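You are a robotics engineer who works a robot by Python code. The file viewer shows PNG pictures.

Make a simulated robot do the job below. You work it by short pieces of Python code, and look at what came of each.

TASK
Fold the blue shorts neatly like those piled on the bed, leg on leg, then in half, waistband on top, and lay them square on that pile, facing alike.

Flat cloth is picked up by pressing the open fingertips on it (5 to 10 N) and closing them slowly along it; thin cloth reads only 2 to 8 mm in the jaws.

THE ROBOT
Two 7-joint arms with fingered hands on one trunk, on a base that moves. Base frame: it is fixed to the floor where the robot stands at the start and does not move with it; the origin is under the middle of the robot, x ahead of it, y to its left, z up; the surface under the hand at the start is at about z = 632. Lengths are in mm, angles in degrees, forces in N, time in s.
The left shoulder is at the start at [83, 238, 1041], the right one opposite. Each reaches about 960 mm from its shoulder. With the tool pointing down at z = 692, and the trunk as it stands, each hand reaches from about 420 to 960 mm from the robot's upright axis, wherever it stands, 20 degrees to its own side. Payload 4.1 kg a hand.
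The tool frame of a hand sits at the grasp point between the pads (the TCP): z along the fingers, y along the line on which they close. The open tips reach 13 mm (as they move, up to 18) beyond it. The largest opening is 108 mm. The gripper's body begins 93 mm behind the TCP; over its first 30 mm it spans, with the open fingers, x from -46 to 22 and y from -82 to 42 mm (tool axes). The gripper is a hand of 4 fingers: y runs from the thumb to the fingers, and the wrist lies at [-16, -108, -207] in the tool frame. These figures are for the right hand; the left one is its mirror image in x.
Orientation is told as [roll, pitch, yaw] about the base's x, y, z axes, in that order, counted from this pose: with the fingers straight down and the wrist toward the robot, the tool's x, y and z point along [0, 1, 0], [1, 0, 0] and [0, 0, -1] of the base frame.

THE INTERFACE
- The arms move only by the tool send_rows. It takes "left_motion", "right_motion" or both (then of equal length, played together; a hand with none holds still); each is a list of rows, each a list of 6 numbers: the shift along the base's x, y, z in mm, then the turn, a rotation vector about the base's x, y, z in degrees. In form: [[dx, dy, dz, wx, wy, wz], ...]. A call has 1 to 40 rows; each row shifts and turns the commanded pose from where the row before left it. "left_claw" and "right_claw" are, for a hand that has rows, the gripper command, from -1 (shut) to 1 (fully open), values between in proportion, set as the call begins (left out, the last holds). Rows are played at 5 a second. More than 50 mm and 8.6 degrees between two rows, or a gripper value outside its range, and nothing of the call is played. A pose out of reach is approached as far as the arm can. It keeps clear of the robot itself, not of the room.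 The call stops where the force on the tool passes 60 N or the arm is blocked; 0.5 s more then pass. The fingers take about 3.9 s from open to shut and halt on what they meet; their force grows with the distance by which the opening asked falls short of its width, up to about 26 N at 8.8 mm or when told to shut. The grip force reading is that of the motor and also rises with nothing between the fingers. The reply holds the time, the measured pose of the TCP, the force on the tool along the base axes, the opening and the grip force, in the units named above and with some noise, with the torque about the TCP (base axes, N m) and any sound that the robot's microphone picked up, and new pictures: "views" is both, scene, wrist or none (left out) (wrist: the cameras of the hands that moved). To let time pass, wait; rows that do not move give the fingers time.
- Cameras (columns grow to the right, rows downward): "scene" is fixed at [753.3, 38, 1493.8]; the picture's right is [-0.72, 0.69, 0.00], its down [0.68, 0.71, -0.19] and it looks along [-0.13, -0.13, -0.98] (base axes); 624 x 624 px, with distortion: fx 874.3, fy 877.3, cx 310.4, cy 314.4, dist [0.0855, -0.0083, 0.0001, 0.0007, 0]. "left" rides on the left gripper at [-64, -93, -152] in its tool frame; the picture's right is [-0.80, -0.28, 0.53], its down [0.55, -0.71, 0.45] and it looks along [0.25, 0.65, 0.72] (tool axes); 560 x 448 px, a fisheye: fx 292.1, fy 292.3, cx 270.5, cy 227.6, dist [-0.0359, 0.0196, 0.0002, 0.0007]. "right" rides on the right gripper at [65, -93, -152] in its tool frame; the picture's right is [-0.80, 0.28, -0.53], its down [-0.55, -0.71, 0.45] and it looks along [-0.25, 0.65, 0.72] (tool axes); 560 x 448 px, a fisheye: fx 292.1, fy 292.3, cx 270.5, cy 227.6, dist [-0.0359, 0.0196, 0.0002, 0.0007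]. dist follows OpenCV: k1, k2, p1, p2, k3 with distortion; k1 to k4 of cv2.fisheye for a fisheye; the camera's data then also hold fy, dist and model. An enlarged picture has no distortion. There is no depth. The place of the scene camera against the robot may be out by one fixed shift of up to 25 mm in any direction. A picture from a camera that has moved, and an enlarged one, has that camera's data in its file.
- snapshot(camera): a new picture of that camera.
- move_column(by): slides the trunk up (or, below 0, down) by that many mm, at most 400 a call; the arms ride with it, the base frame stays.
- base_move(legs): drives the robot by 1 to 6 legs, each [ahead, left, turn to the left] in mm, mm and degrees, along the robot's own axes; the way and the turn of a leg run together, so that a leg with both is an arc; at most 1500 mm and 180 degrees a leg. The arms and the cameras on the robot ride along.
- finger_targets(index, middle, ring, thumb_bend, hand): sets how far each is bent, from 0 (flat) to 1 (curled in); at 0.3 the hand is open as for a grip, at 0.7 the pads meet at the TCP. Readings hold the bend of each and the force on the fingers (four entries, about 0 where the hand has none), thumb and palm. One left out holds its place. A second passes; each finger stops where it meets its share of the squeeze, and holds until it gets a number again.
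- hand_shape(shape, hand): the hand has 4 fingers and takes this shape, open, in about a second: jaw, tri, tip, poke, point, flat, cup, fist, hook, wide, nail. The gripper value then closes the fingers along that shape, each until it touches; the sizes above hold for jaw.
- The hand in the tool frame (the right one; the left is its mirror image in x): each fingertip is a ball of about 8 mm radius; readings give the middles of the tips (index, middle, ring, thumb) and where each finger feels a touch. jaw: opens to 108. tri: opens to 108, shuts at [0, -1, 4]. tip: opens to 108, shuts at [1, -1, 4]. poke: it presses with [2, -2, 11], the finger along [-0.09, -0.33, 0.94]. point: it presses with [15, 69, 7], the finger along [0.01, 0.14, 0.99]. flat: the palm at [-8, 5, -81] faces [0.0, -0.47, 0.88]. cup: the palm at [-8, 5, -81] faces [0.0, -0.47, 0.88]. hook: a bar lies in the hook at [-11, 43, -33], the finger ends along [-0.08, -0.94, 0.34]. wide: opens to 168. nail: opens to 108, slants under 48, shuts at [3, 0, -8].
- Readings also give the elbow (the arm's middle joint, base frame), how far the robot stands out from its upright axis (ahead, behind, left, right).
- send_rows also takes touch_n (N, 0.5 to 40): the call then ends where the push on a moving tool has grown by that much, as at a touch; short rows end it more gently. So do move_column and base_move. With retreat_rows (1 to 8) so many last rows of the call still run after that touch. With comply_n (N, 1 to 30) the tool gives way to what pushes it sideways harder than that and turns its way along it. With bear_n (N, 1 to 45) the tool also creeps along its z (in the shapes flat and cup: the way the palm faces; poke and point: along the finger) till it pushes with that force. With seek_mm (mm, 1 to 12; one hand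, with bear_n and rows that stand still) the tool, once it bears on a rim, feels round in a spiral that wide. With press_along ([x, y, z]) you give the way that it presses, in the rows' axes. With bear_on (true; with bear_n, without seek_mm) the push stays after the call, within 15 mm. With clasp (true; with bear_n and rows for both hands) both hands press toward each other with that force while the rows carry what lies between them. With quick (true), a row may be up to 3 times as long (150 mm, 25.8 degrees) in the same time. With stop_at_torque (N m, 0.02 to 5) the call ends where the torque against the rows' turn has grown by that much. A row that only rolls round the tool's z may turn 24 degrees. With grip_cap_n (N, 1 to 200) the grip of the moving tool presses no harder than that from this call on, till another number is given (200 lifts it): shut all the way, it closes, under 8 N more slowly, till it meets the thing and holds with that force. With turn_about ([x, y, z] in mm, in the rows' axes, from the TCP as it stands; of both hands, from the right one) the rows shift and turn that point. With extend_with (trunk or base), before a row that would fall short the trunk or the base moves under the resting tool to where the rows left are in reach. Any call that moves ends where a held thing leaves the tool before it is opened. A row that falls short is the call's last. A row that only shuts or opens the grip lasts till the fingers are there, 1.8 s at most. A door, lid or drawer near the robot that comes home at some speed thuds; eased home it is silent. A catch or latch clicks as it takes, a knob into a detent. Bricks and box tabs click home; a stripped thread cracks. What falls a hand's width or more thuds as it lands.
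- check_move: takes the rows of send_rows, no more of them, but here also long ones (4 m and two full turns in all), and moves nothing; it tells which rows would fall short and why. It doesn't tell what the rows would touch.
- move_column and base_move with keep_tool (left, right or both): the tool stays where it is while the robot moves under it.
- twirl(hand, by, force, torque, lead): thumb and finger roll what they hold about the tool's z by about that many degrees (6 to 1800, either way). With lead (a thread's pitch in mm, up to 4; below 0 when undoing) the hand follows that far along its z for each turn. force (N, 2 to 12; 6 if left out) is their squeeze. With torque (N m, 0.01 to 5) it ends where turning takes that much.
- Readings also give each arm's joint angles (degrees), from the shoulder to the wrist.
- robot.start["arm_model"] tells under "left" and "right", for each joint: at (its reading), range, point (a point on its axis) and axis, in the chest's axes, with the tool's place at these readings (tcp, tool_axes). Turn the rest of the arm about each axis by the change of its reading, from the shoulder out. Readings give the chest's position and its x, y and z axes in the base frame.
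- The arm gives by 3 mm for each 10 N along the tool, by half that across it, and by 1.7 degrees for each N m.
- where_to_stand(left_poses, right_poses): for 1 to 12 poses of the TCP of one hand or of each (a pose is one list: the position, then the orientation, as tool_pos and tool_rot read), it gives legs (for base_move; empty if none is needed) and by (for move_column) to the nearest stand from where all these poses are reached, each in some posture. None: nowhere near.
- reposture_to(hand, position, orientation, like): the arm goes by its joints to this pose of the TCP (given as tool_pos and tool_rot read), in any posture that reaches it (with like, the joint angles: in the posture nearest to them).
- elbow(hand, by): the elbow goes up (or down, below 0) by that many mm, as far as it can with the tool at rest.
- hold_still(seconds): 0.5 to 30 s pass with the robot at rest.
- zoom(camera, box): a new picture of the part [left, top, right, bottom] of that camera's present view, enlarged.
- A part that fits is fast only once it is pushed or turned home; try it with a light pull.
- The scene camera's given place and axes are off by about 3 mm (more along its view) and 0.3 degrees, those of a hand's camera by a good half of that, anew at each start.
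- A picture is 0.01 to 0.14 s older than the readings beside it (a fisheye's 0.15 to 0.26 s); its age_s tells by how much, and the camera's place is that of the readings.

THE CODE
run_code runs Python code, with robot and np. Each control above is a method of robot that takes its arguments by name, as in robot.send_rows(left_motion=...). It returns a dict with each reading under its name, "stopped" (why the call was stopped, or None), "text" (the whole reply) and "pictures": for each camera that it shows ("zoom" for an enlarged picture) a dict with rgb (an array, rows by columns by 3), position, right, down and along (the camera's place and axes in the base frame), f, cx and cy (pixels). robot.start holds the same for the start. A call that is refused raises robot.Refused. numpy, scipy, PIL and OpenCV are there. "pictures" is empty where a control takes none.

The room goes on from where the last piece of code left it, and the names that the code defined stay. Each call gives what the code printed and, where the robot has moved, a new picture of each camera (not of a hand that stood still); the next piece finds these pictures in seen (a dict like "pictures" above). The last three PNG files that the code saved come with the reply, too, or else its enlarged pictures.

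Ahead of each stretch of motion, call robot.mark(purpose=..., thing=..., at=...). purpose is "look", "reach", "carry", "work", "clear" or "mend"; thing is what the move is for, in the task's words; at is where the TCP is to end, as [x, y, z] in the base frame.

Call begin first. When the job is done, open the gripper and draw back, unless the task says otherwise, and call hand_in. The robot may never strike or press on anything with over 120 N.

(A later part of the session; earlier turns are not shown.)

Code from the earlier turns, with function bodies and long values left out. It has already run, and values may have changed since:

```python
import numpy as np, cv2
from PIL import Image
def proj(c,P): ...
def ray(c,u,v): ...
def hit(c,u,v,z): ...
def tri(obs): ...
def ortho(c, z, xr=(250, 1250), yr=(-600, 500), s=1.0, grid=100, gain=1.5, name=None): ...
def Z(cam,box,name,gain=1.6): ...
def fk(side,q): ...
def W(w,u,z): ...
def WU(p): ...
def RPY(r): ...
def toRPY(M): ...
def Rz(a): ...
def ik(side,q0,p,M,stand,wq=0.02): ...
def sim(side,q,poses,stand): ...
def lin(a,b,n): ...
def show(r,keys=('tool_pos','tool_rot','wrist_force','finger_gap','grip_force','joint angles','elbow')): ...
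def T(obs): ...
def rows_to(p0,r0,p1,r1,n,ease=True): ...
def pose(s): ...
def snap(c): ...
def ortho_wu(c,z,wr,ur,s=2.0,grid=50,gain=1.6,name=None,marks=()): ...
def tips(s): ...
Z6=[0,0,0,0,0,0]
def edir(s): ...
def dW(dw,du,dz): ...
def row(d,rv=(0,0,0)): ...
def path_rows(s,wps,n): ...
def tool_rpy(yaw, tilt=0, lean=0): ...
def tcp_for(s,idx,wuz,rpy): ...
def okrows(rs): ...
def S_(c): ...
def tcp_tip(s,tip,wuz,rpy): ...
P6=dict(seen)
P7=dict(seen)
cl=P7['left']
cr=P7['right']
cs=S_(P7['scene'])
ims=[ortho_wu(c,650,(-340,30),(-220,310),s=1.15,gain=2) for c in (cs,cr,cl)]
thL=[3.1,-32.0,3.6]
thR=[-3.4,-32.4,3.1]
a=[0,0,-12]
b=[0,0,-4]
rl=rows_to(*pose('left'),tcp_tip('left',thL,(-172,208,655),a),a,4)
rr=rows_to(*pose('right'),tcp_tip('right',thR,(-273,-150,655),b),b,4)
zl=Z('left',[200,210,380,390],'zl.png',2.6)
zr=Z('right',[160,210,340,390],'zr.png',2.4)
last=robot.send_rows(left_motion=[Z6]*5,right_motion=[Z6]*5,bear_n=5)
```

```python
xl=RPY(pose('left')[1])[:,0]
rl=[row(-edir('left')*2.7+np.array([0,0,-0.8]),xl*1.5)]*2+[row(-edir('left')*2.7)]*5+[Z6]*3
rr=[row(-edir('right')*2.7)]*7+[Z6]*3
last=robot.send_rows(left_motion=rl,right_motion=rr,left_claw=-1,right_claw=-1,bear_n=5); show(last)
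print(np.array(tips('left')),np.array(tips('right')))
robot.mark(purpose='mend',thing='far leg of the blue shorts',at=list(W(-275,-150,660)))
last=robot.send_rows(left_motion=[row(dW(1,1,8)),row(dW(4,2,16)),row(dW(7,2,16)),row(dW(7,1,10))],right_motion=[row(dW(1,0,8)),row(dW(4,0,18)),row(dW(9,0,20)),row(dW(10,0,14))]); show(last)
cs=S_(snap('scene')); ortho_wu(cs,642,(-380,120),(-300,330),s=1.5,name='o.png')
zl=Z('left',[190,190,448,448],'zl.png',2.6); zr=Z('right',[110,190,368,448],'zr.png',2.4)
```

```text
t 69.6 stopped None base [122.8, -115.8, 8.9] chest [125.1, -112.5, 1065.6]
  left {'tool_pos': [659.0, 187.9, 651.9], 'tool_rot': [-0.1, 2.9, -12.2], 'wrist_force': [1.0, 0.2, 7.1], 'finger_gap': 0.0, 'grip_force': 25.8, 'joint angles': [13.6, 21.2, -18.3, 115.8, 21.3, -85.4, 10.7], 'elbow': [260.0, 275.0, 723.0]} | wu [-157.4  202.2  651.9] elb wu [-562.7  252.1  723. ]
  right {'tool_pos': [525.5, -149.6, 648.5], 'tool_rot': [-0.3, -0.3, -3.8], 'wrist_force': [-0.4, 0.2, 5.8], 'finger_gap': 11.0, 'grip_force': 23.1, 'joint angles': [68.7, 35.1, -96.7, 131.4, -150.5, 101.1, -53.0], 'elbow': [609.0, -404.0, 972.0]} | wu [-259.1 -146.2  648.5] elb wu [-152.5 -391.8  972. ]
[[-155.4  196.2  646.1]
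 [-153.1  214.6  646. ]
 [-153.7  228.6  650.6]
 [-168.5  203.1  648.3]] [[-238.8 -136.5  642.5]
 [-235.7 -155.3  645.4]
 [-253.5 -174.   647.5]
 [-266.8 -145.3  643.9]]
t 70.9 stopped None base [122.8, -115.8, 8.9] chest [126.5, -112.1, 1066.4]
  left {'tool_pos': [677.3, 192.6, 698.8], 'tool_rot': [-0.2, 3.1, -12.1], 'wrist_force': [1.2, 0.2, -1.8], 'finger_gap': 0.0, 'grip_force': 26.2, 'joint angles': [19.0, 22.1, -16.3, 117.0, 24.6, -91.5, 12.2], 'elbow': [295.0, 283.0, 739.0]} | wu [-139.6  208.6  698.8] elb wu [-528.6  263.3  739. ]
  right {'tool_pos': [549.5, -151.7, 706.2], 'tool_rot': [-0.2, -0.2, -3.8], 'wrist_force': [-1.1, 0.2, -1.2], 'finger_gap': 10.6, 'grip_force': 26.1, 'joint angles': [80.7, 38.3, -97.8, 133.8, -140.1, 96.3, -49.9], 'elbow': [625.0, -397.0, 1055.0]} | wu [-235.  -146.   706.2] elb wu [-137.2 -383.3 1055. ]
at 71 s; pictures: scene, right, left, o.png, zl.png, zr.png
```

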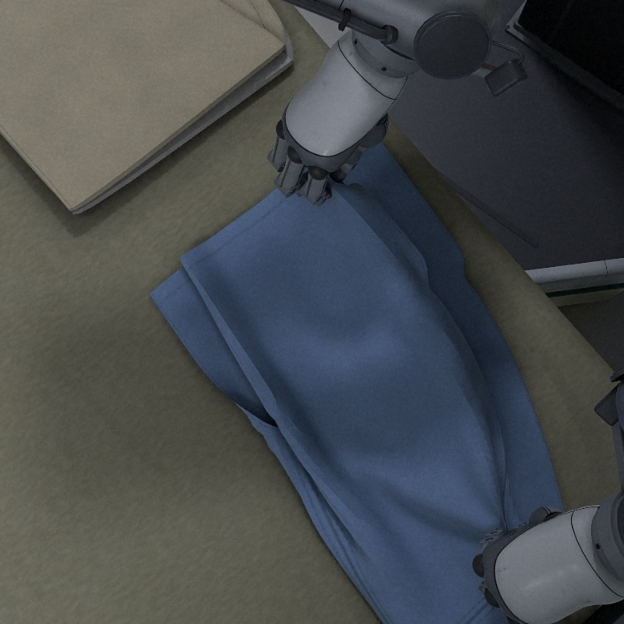

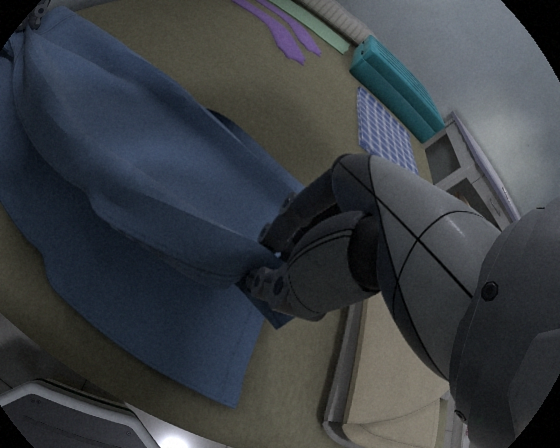

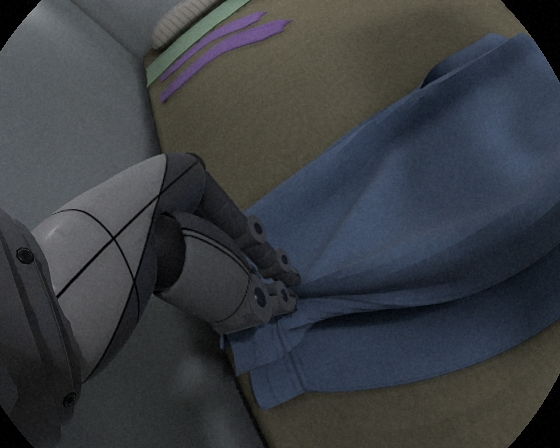

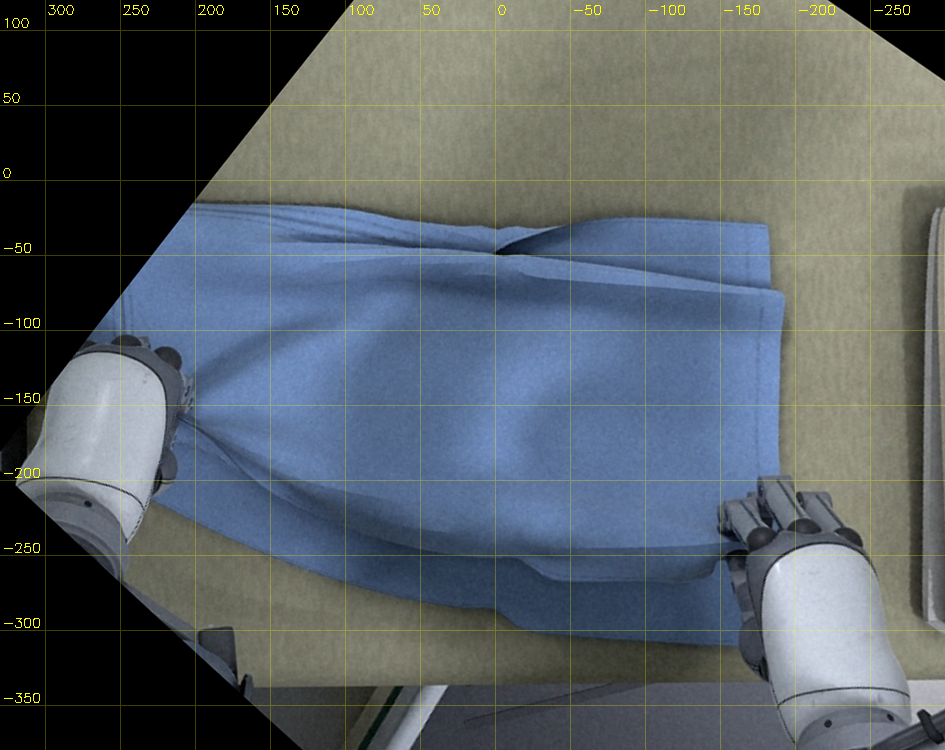

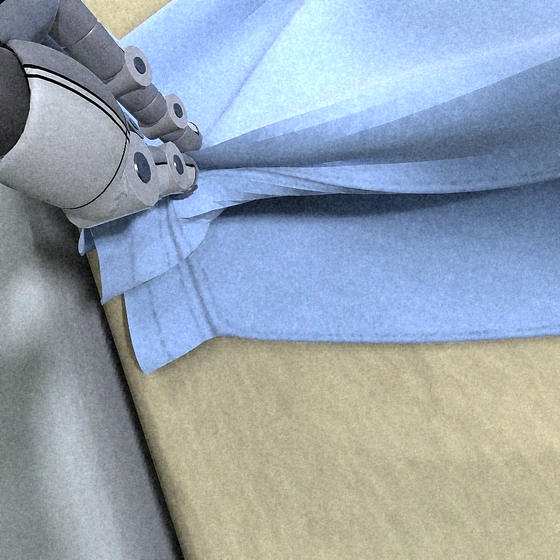

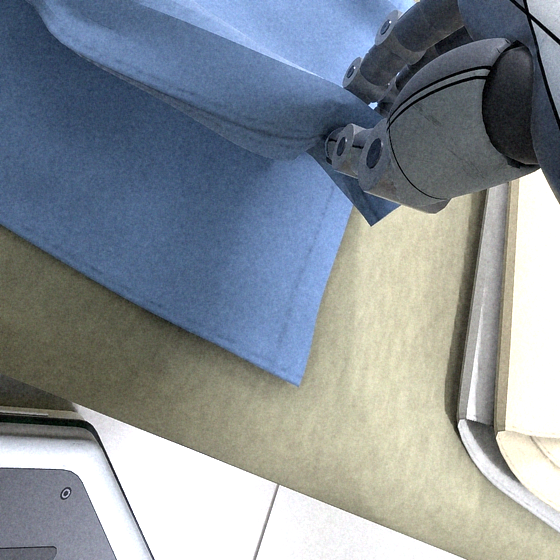

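```python
wr=[(-182,-147,764,[0,0,-3]),(-118,-148,822,[0,0,-2]),(-46,-149,866,[0,0,-1]),(28,-150,882,[0,0,0])]
wl=[(-106,209,734,[0,2,-9]),(-68,209,766,[0,1,-6]),(-26,209,790,[0,0,-3]),(20,209,798,[0,0,0])]
rl=path_rows('left',[(W(*w[:3]),w[3]) for w in wl],13); rr=path_rows('right',[(W(*w[:3]),w[3]) for w in wr],13)
ck=robot.check_move(left_motion=rl,right_motion=rr)['text']; print(ck[:40],okrows(rl),okrows(rr))
if ck.startswith('every'):
    last=robot.send_rows(left_motion=rl,right_motion=rr); show(last)
    cs=S_(snap('scene')); ortho_wu(cs,637,(-380,150),(-300,330),s=1.5,name='o.png')
    zl=Z('left',[230,120,560,448],'zl.png',2.4); zr=Z('right',[0,80,340,420],'zr.png',2.2)
```

```text
every row is in reach
left fingertips at True True
t 75.0 stopped None base [122.8, -115.8, 8.9] chest [127.8, -112.7, 1065.9]
  left {'tool_pos': [836.3, 179.0, 797.7], 'tool_rot': [0.1, -0.5, -0.2], 'wrist_force': [1.4, -1.0, -1.7], 'finger_gap': 0.0, 'grip_force': 26.4, 'joint angles': [43.1, 17.7, -16.6, 93.1, 19.4, -90.6, 21.6], 'elbow': [441.0, 247.0, 823.0]} | wu [ 20.  209.7 797.7] elb wu [-379.9  240.9  823. ]
  right {'tool_pos': [811.3, -179.8, 882.0], 'tool_rot': [0.1, 0.1, 0.1], 'wrist_force': [-1.4, 1.7, -2.0], 'finger_gap': 10.3, 'grip_force': 25.6, 'joint angles': [95.9, 59.0, -90.3, 98.3, -112.2, 65.5, -103.9], 'elbow': [581.0, -493.0, 1188.0]} | wu [  28.3 -149.8  882. ] elb wu [-172.1 -483.  1188. ]
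at 76 s; pictures: scene, right, left, o.png, zl.png, zr.png
```

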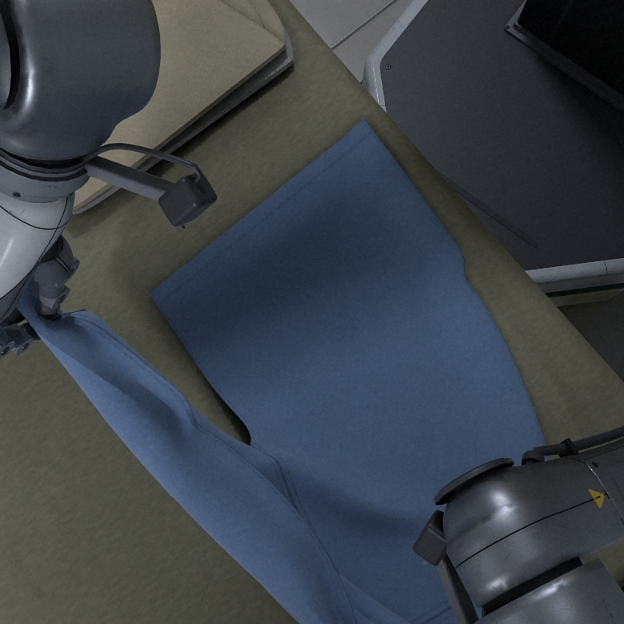

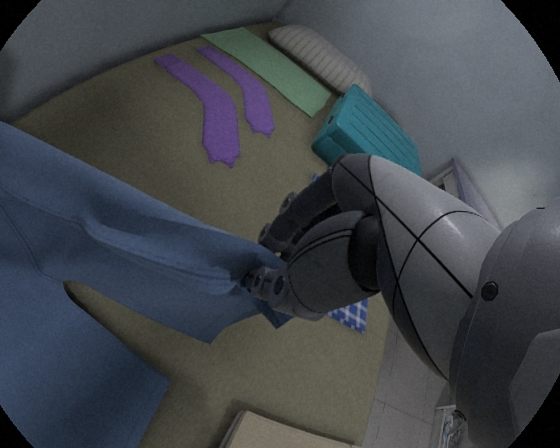

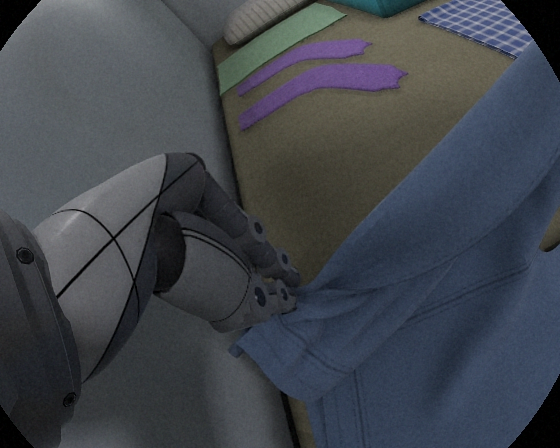

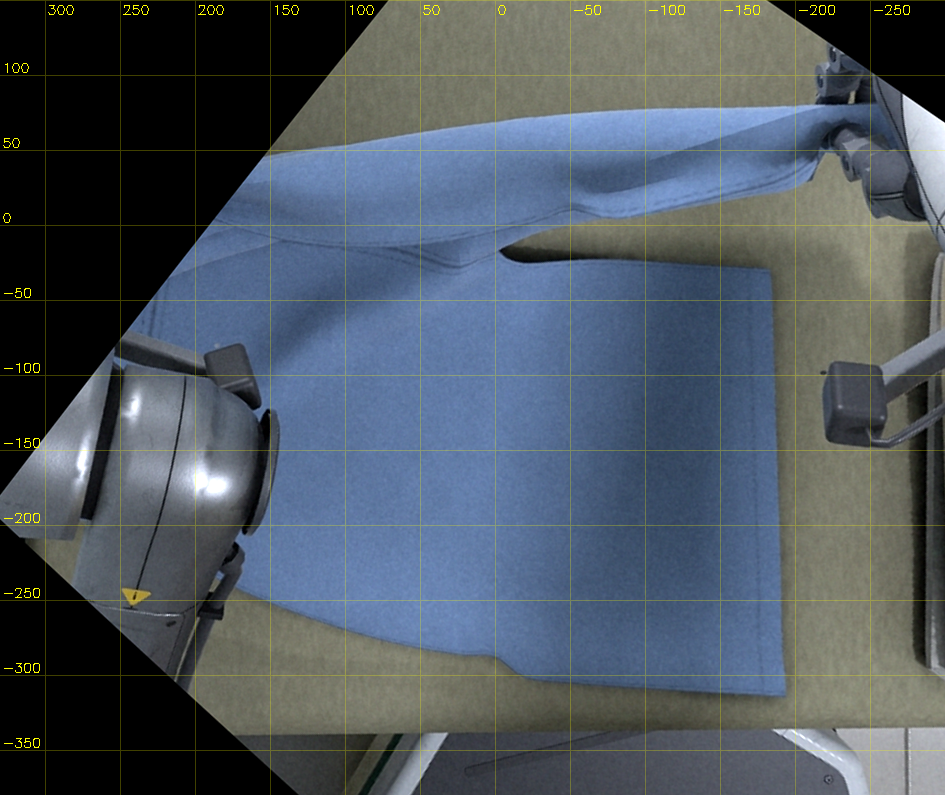

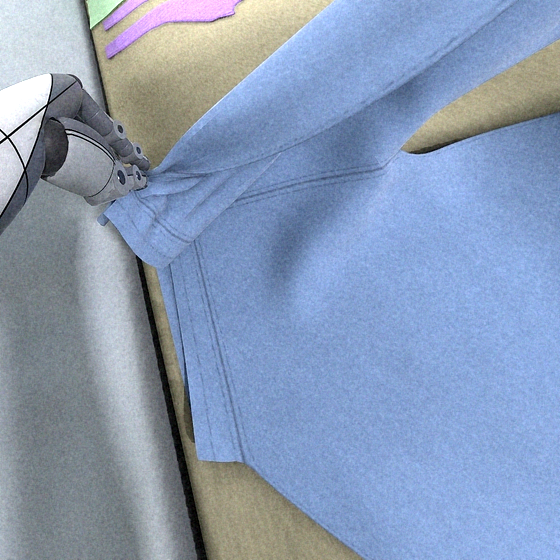

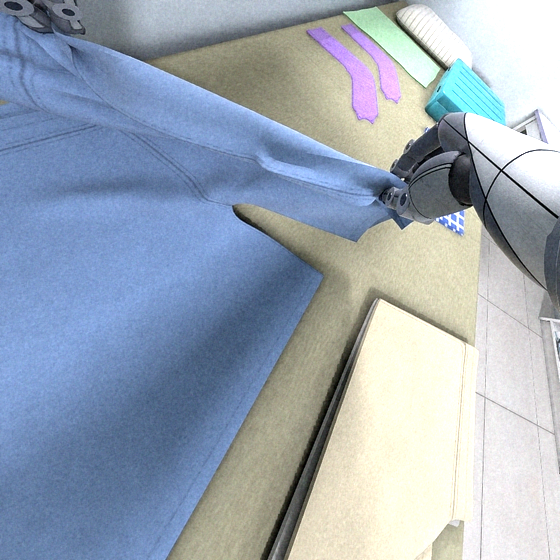

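```python
P8=dict(seen)
cro=tri([(zl,400,151),(zr,234,205),(cs,251,445)]); print('crotch',WU(cro[0]),cro[1])
pinR=W(32,-148,878); pinL=W(17,209,793)
print('R pinch to crotch',np.linalg.norm(cro[0]-pinR))
for z in [640,660,680,700,720,740]:
    p=hit(zr,357,242,z); print(z,WU(p),np.linalg.norm(p-cro[0]).round(), np.linalg.norm(p-pinR).round())
print('notch',T([(cs,193,410),(zr,258,159)]))
print('lower inner hem',WU(hit(zr,324,274,638)))
for z in (637,660,680): print('cf',z,WU(hit(zl,200,222,z)), 'seam', WU(hit(zl,240,202,z)),WU(hit(zr,95,125,z)))
a=Z('left',[215,240,375,420],'a.png',2.6); b=Z('right',[180,230,320,370],'b.png',2.4); c=Z('scene',[0,270,260,530],'c.png',2.0)
```

```text
crotch [-17.8   1.9 678.2] [1.6707595527990606, 2.8949800379975104, 1.3097740404040958]
R pinch to crotch 254.69103421874513
640 [  47.8 -202.8  640. ] 218.0 245.0
660 [  41.8 -197.3  660. ] 209.0 224.0
680 [  35.9 -191.8  680. ] 201.0 203.0
700 [  29.9 -186.3  700. ] 195.0 182.0
720 [  23.9 -180.8  720. ] 192.0 162.0
740 [  17.9 -175.3  740. ] 191.0 141.0
notch (array([ -6.3, -31.1, 860.1]), array([0.4, 0.4]))
lower inner hem [ -26.8 -177.5  638. ]
cf 637 [ -9.4 205.1 637. ] seam [ -3.8 145.6 637. ] [-13.5 221.8 637. ]
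cf 660 [-13.7 200.1 660. ] seam [ -8.5 145.  660. ] [-16.7 203.5 660. ]
cf 680 [-17.5 195.7 680. ] seam [-12.6 144.5 680. ] [-19.6 187.6 680. ]
at 76 s; pictures: a.png, b.png, c.png
```

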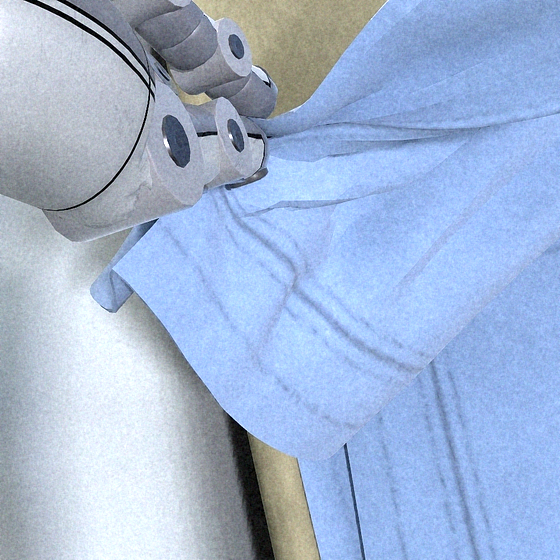

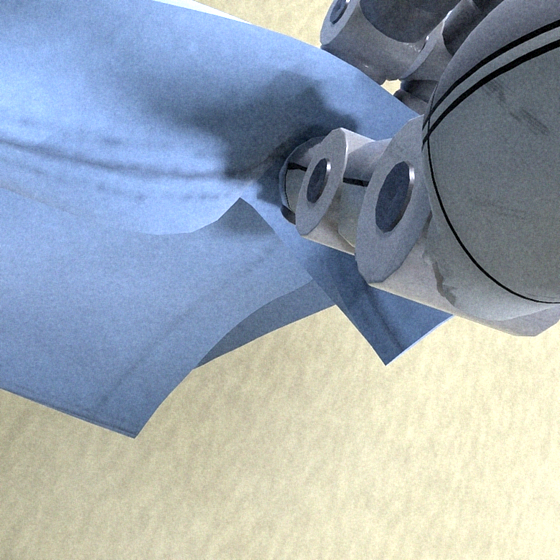

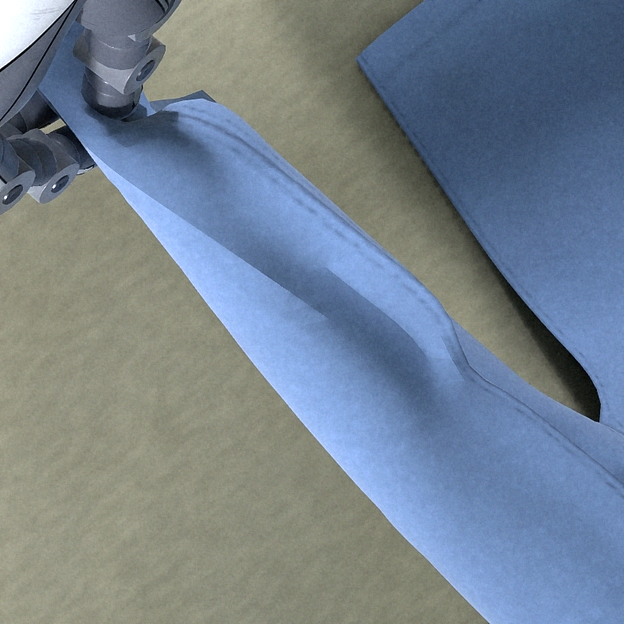

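```python
wr=[(24,-150,845,[0,0,2]),(8,-150,815,[0,0,4]),(-34,-150,799,[0,0,6]),(-82,-150,775,[0,0,8]),(-128,-150,747,[0,0,10]),(-165,-150,722,[0,0,12]),(-190,-150,698,[0,0,13])]
wl=[(17,209,780,[0,0,0]),(6,209,767,[0,0,-1]),(-18,209,757,[0,0,-2]),(-48,209,742,[0,0,-3]),(-78,209,724,[0,0,-4]),(-104,209,706,[0,0,-5]),(-122,209,690,[0,0,-6])]
rl=path_rows('left',[(W(*w[:3]),w[3]) for w in wl],18); rr=path_rows('right',[(W(*w[:3]),w[3]) for w in wr],18)
ck=robot.check_move(left_motion=rl,right_motion=rr)['text']; print(ck[:40],okrows(rl),okrows(rr))
if ck.startswith('every'):
    robot.mark(purpose='mend',thing='far leg of the blue shorts',at=list(W(-205,-150,652)))
    last=robot.send_rows(left_motion=rl,right_motion=rr); show(last)
    cs=S_(snap('scene')); ortho_wu(cs,642,(-380,120),(-300,330),s=1.5,name='o.png')
    zl=Z('left',[170,90,510,430],'zl.png',2.4); zr=Z('right',[60,90,400,430],'zr.png',2.2)
```

```text
every row is in reach
left fingertips at True True
t 80.1 stopped None base [122.8, -115.8, 8.9] chest [126.6, -112.4, 1065.3]
  left {'tool_pos': [695.0, 191.4, 690.2], 'tool_rot': [-0.1, 0.4, -5.9], 'wrist_force': [-0.4, -0.1, -1.2], 'finger_gap': 0.0, 'grip_force': 25.4, 'joint angles': [18.9, 20.4, -17.6, 114.5, 18.3, -87.7, 16.9], 'elbow': [296.0, 272.0, 734.0]} | wu [-121.8  209.   690.2] elb wu [-526.6  252.4  734. ]
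  right {'tool_pos': [593.1, -159.2, 698.5], 'tool_rot': [-0.1, 0.0, 12.9], 'wrist_force': [-0.7, 0.7, -2.0], 'finger_gap': 10.3, 'grip_force': 26.6, 'joint angles': [78.5, 49.3, -96.5, 131.4, -146.7, 78.3, -72.8], 'elbow': [606.0, -469.0, 1066.0]} | wu [-190.9 -149.5  698.5] elb wu [-149.4 -456.8 1066. ]
at 80 s; pictures: scene, right, left, o.png, zl.png, zr.png
```

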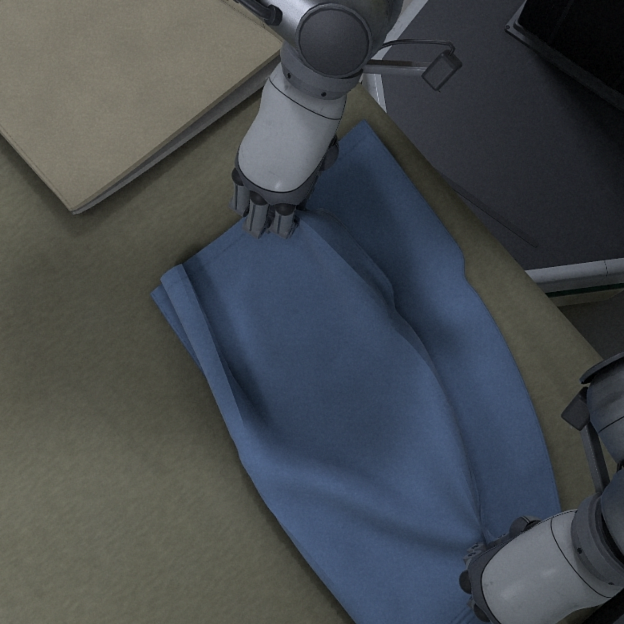

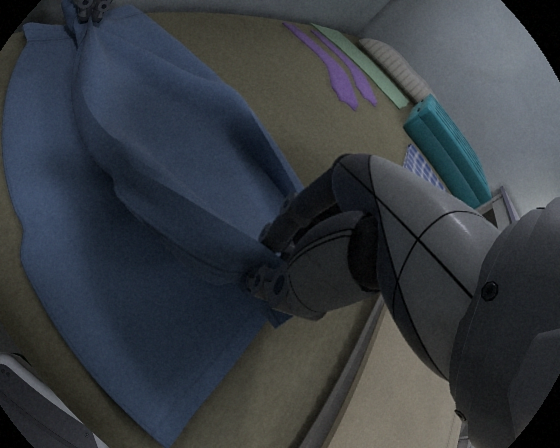

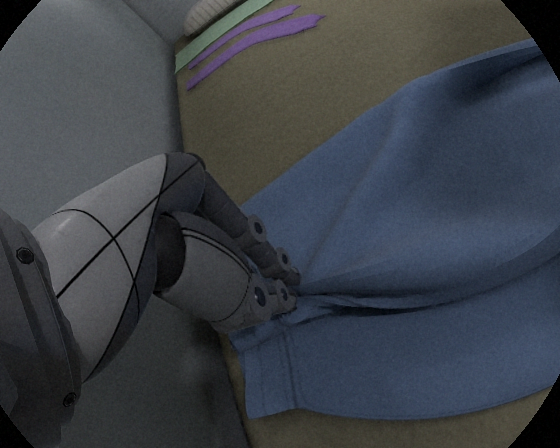

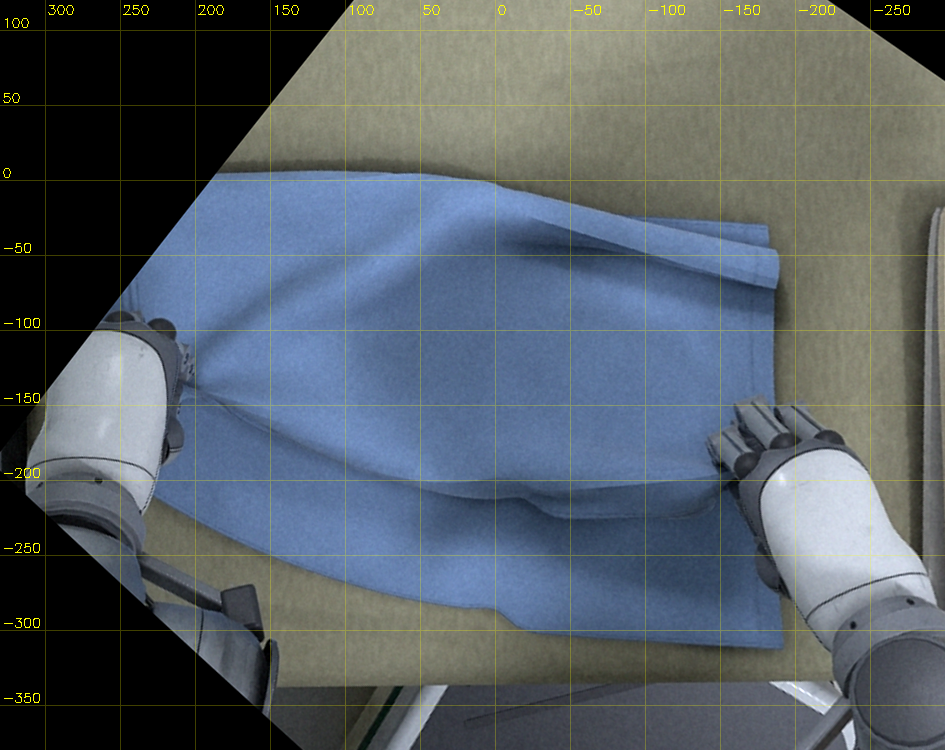

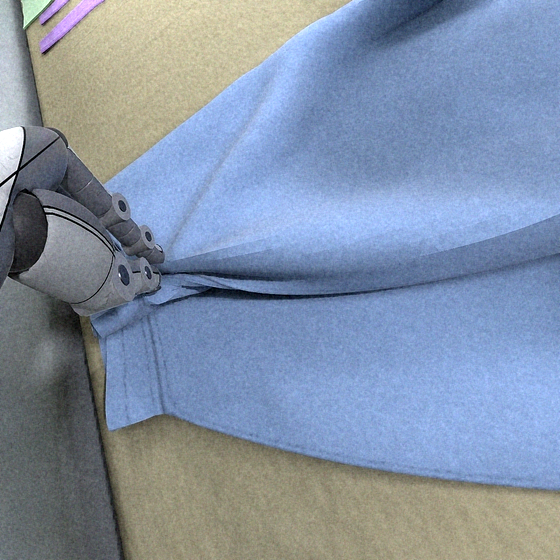

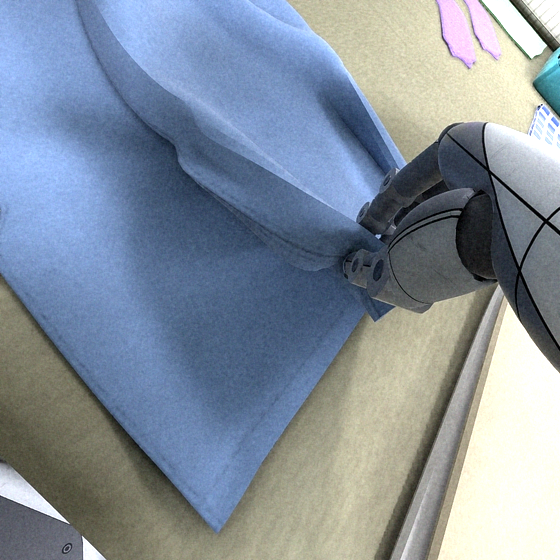

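```python
P9=dict(seen)
a=S_(Z('scene',[140,235,240,335],'a.png',2.1)); b=S_(Z('scene',[160,300,330,470],'b.png',2.1)); c=Z('right',[200,70,330,230],'c.png',2.0)
```

```text
at 80 s; pictures: a.png, b.png, c.png
```

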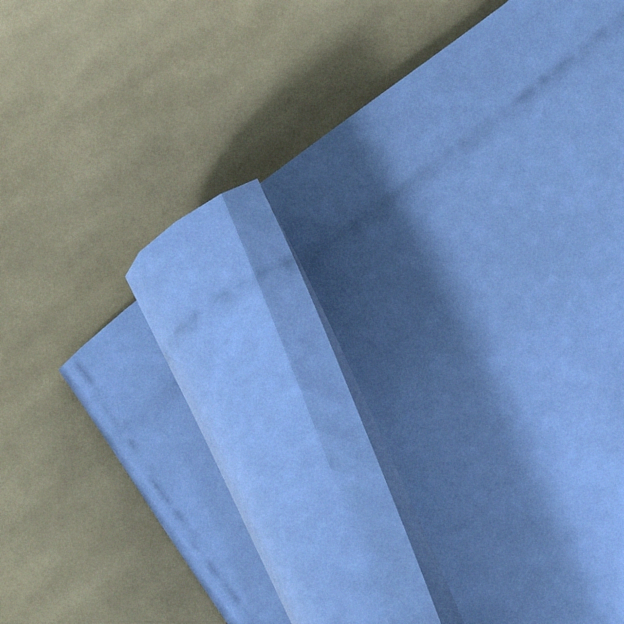

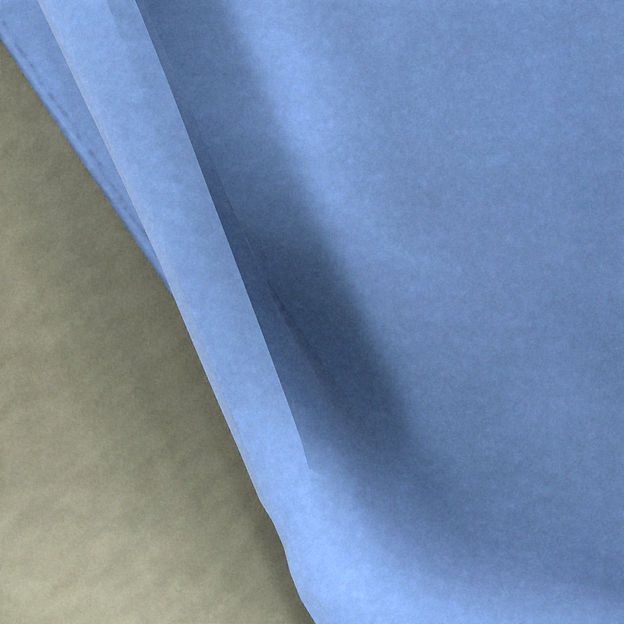

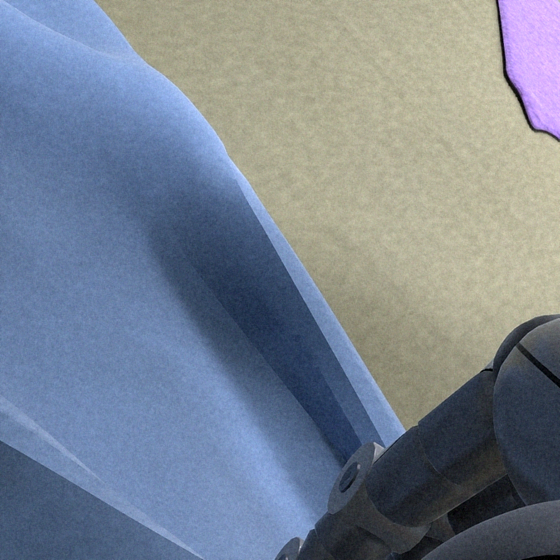

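```python
wr=[(-196,-150,676,tool_rpy(13,-2)),(-197,-150,654,tool_rpy(13,-5))]
wl=[(-130,209,672,tool_rpy(-4,-2)),(-135,209,655,tool_rpy(-2,-5))]
rl=path_rows('left',[(W(*w[:3]),w[3]) for w in wl],5); rr=path_rows('right',[(W(*w[:3]),w[3]) for w in wr],5)
print(robot.check_move(left_motion=rl+[row(dW(-80,0,-5))],right_motion=rr+[row(dW(-105,0,-5))])['text'][:200])
last=robot.send_rows(left_motion=rl,right_motion=rr)
last=robot.send_rows(left_motion=[Z6]*6,right_motion=[Z6]*6,bear_n=4); show(last)
print(np.array(tips('left')),np.array(tips('right')), last['left_bend'],last['right_bend'])
cs=S_(snap('scene')); ortho_wu(cs,642,(-380,120),(-300,330),s=1.5,name='o.png')
zl=Z('left',[200,210,380,390],'zl.png',2.6); zr=Z('right',[160,200,340,380],'zr.png',2.4)
```

```text
every row is in reach
left fingertips at the last pose, as now bent (base frame): [[604.0, 190.0, 646.0], [603.0, 213.0, 646.0], [600.0, 227.0, 651.0], [593.0, 199.0, 645.0]]
right fingertips at the l
t 83.5 stopped None base [122.8, -115.8, 8.9] chest [125.7, -112.8, 1065.3]
  left {'tool_pos': [681.9, 192.2, 652.1], 'tool_rot': [0.0, -5.1, -2.1], 'wrist_force': [0.9, -3.3, 3.1], 'finger_gap': 0.0, 'grip_force': 25.9, 'joint angles': [11.3, 18.4, -18.9, 114.5, 10.0, -76.9, 18.4], 'elbow': [247.0, 256.0, 712.0]} | wu [-134.9  208.6  652.1] elb wu [-573.9  232.   712. ]
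  right {'tool_pos': [586.7, -159.9, 651.6], 'tool_rot': [0.2, -5.3, 12.9], 'wrist_force': [-1.7, 0.1, 1.8], 'finger_gap': 10.3, 'grip_force': 26.1, 'joint angles': [71.5, 45.7, -99.8, 131.1, -160.9, 82.8, -68.6], 'elbow': [603.0, -462.0, 1015.0]} | wu [-197.2 -150.8  651.6] elb wu [-153.1 -450.1 1015. ]
[[-132.1  199.8  649.2]
 [-135.2  222.   647.8]
 [-139.8  235.2  653.3]
 [-143.7  206.8  647.2]] [[-180.2 -136.9  650.1]
 [-176.  -154.8  650.6]
 [-173.7 -172.7  652.3]
 [-196.1 -146.7  649.6]] [0.7, 0.72, 0.73, 0.7] [0.61, 0.62, 0.64, 0.7]
at 83 s; pictures: scene, right, left, o.png, zl.png, zr.png
```

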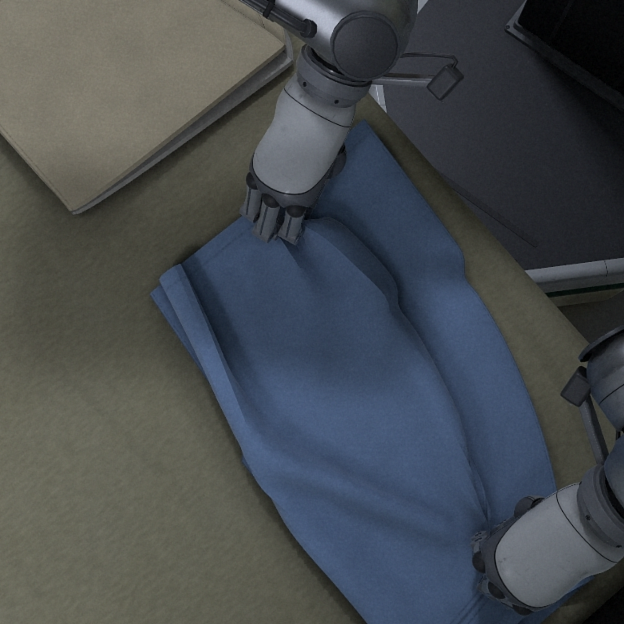

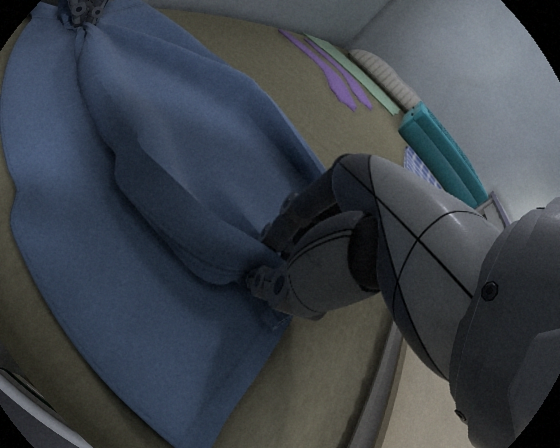

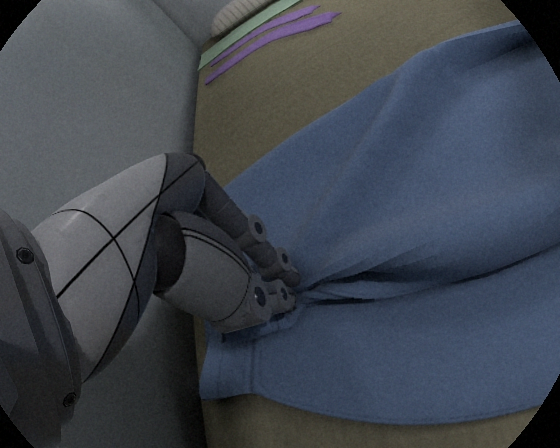

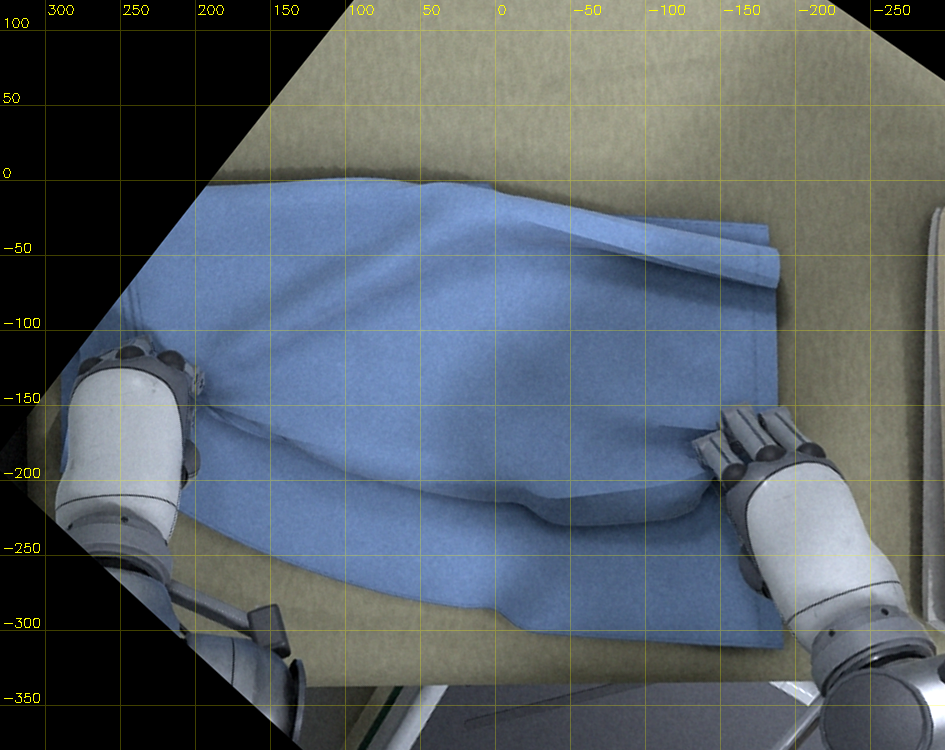

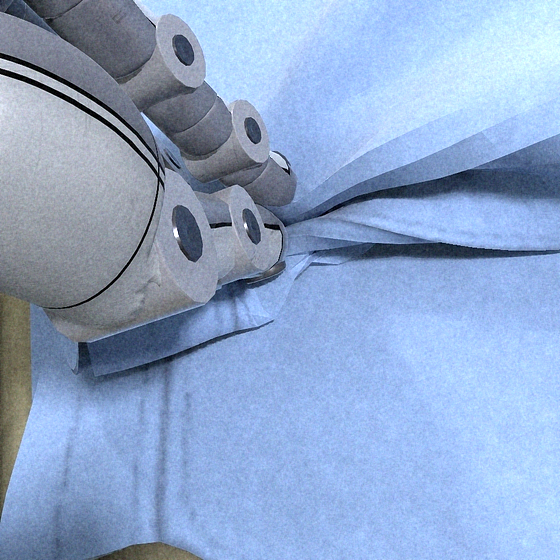

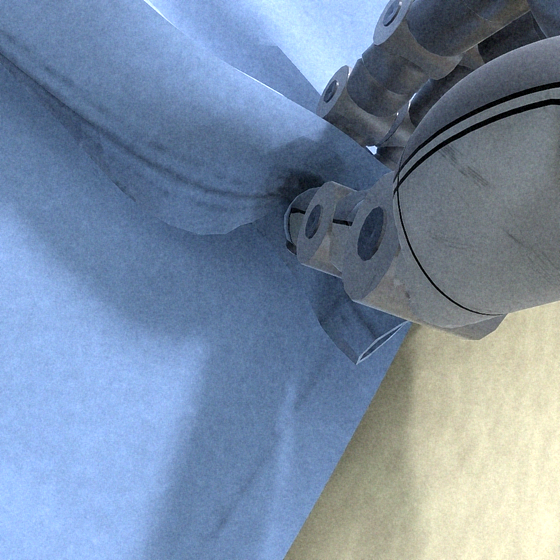

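```python
rl=[row(-edir('left')*6+np.array([0,0,3]),(0,0,0))]*4+[Z6]*3; rr=[row(-edir('right')*4.5+np.array([0,0,3]))]*4+[Z6]*3
last=robot.send_rows(left_motion=rl,right_motion=rr,left_claw=-0.1,right_claw=-0.1); show(last)
print(np.array(tips('left')),np.array(tips('right')))
cs=S_(snap('scene')); ortho_wu(cs,642,(-380,120),(-300,330),s=1.5,name='o.png',marks=tips('left')+tips('right'))
zl=Z('left',[200,200,400,400],'zl.png',2.5); zr=Z('right',[150,190,350,390],'zr.png',2.3)
```

```text
t 85.0 stopped None base [122.8, -115.8, 8.9] chest [126.1, -112.5, 1065.2]
  left {'tool_pos': [657.5, 193.1, 662.8], 'tool_rot': [-0.1, -5.1, -2.1], 'wrist_force': [2.5, -0.8, 0.7], 'finger_gap': 48.0, 'grip_force': 0.2, 'joint angles': [8.9, 19.1, -18.6, 119.7, 9.9, -79.6, 18.7], 'elbow': [230.0, 260.0, 710.0]} | wu [-159.3  207.3  662.8] elb wu [-591.2  234.4  710. ]
  right {'tool_pos': [569.5, -163.5, 663.5], 'tool_rot': [0.3, -5.3, 12.9], 'wrist_force': [-1.3, 0.3, 0.3], 'finger_gap': 49.3, 'grip_force': 0.0, 'joint angles': [71.7, 45.8, -99.4, 134.9, -160.6, 86.3, -67.6], 'elbow': [603.0, -463.0, 1016.0]} | wu [-214.  -155.9  663.5] elb wu [-153.  -451.1 1016. ]
[[-126.   201.1  662. ]
 [-127.4  219.8  660.9]
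 [-127.9  237.2  665.7]
 [-190.7  208.3  656.8]] [[-185.8 -137.3  662.8]
 [-179.9 -155.4  662. ]
 [-173.8 -171.9  666. ]
 [-244.4 -169.   657.7]]
at 85 s; pictures: scene, right, left, o.png, zl.png, zr.png
```

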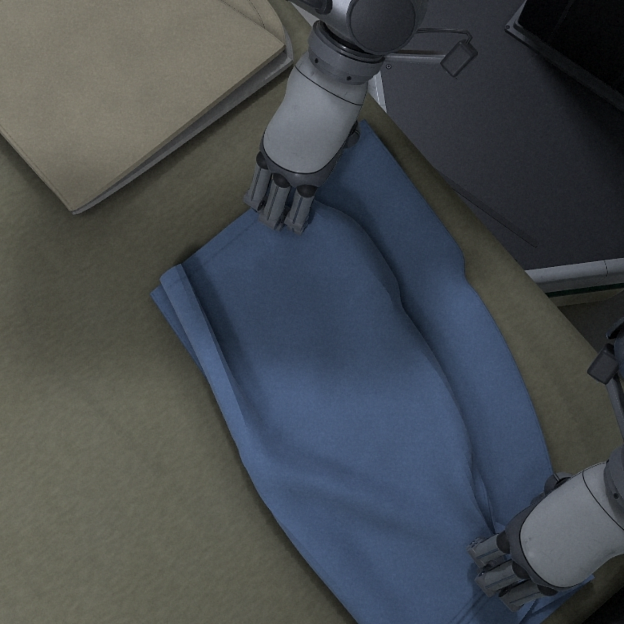

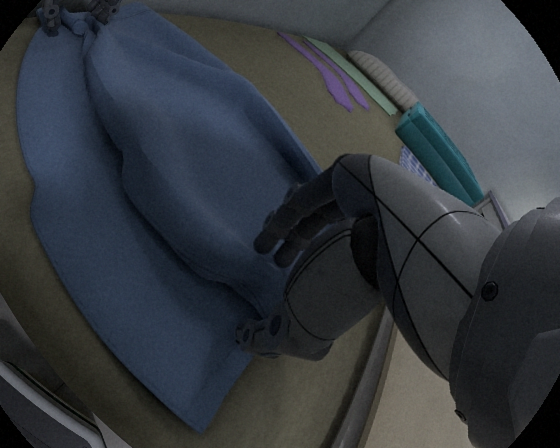

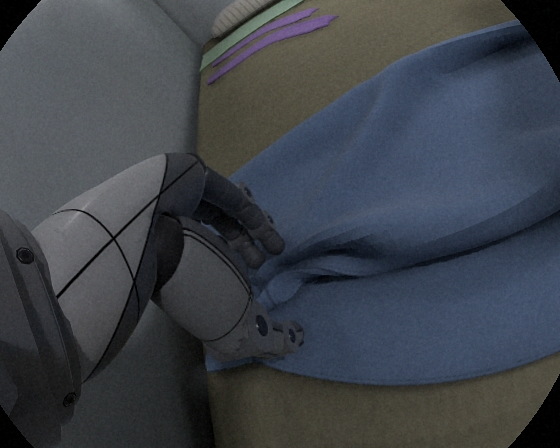

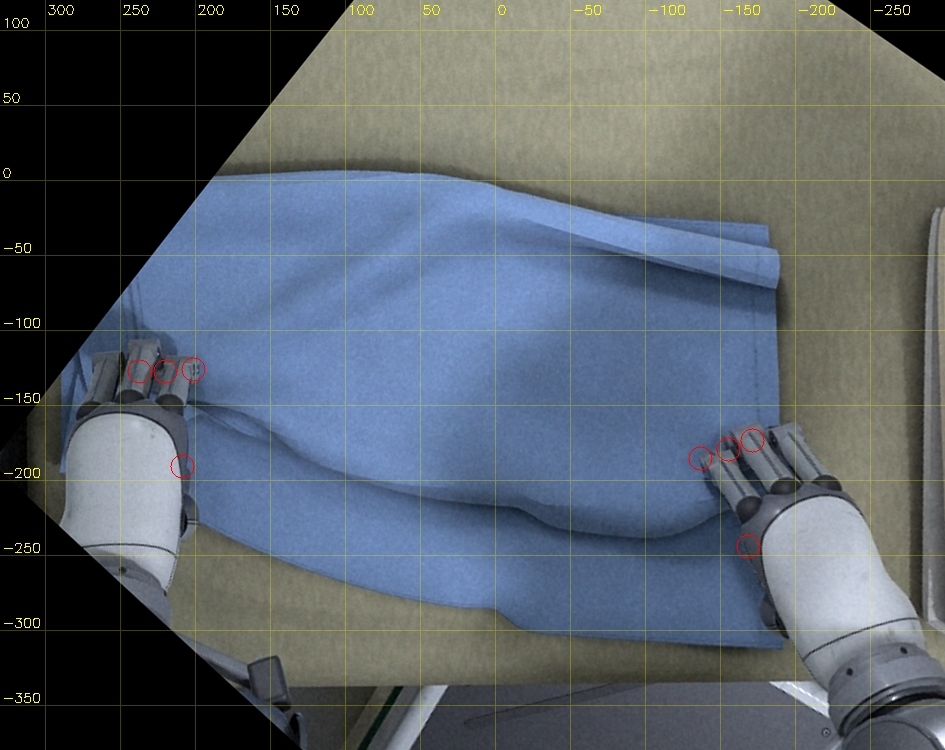

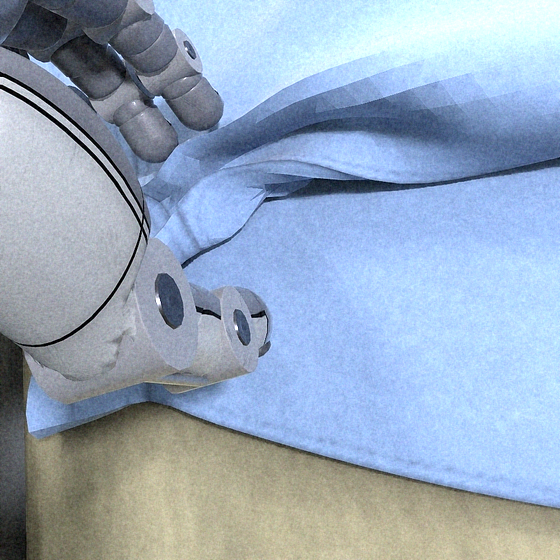

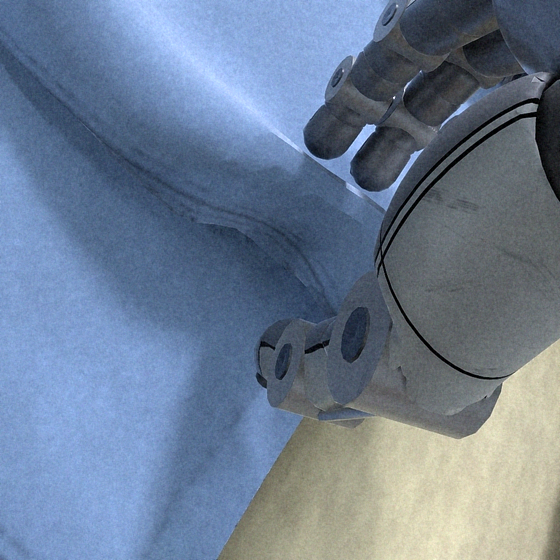

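```python
P10=dict(seen)
zs1=S_(Z('scene',[270,150,470,350],'a.png',2.1)); zs2=S_(Z('scene',[380,330,600,550],'b.png',2.1))
zr2=Z('right',[60,120,300,360],'c.png',2.2); zl2=Z('left',[250,140,560,400],'d.png',2.4)
ims=[ortho_wu(c,655,(-310,-130),(-210,40),s=3,gain=2.1,grid=20) for c in (zs1,zr2)]
Image.fromarray(np.vstack(ims)).save('o.png')
ims=[ortho_wu(c,655,(-280,-100),(20,270),s=3,gain=2.1,grid=20) for c in (zs2,zl2)]
Image.fromarray(np.vstack(ims)).save('o2.png')
```

```text
at 85 s; pictures: d.png, o.png, o2.png
```

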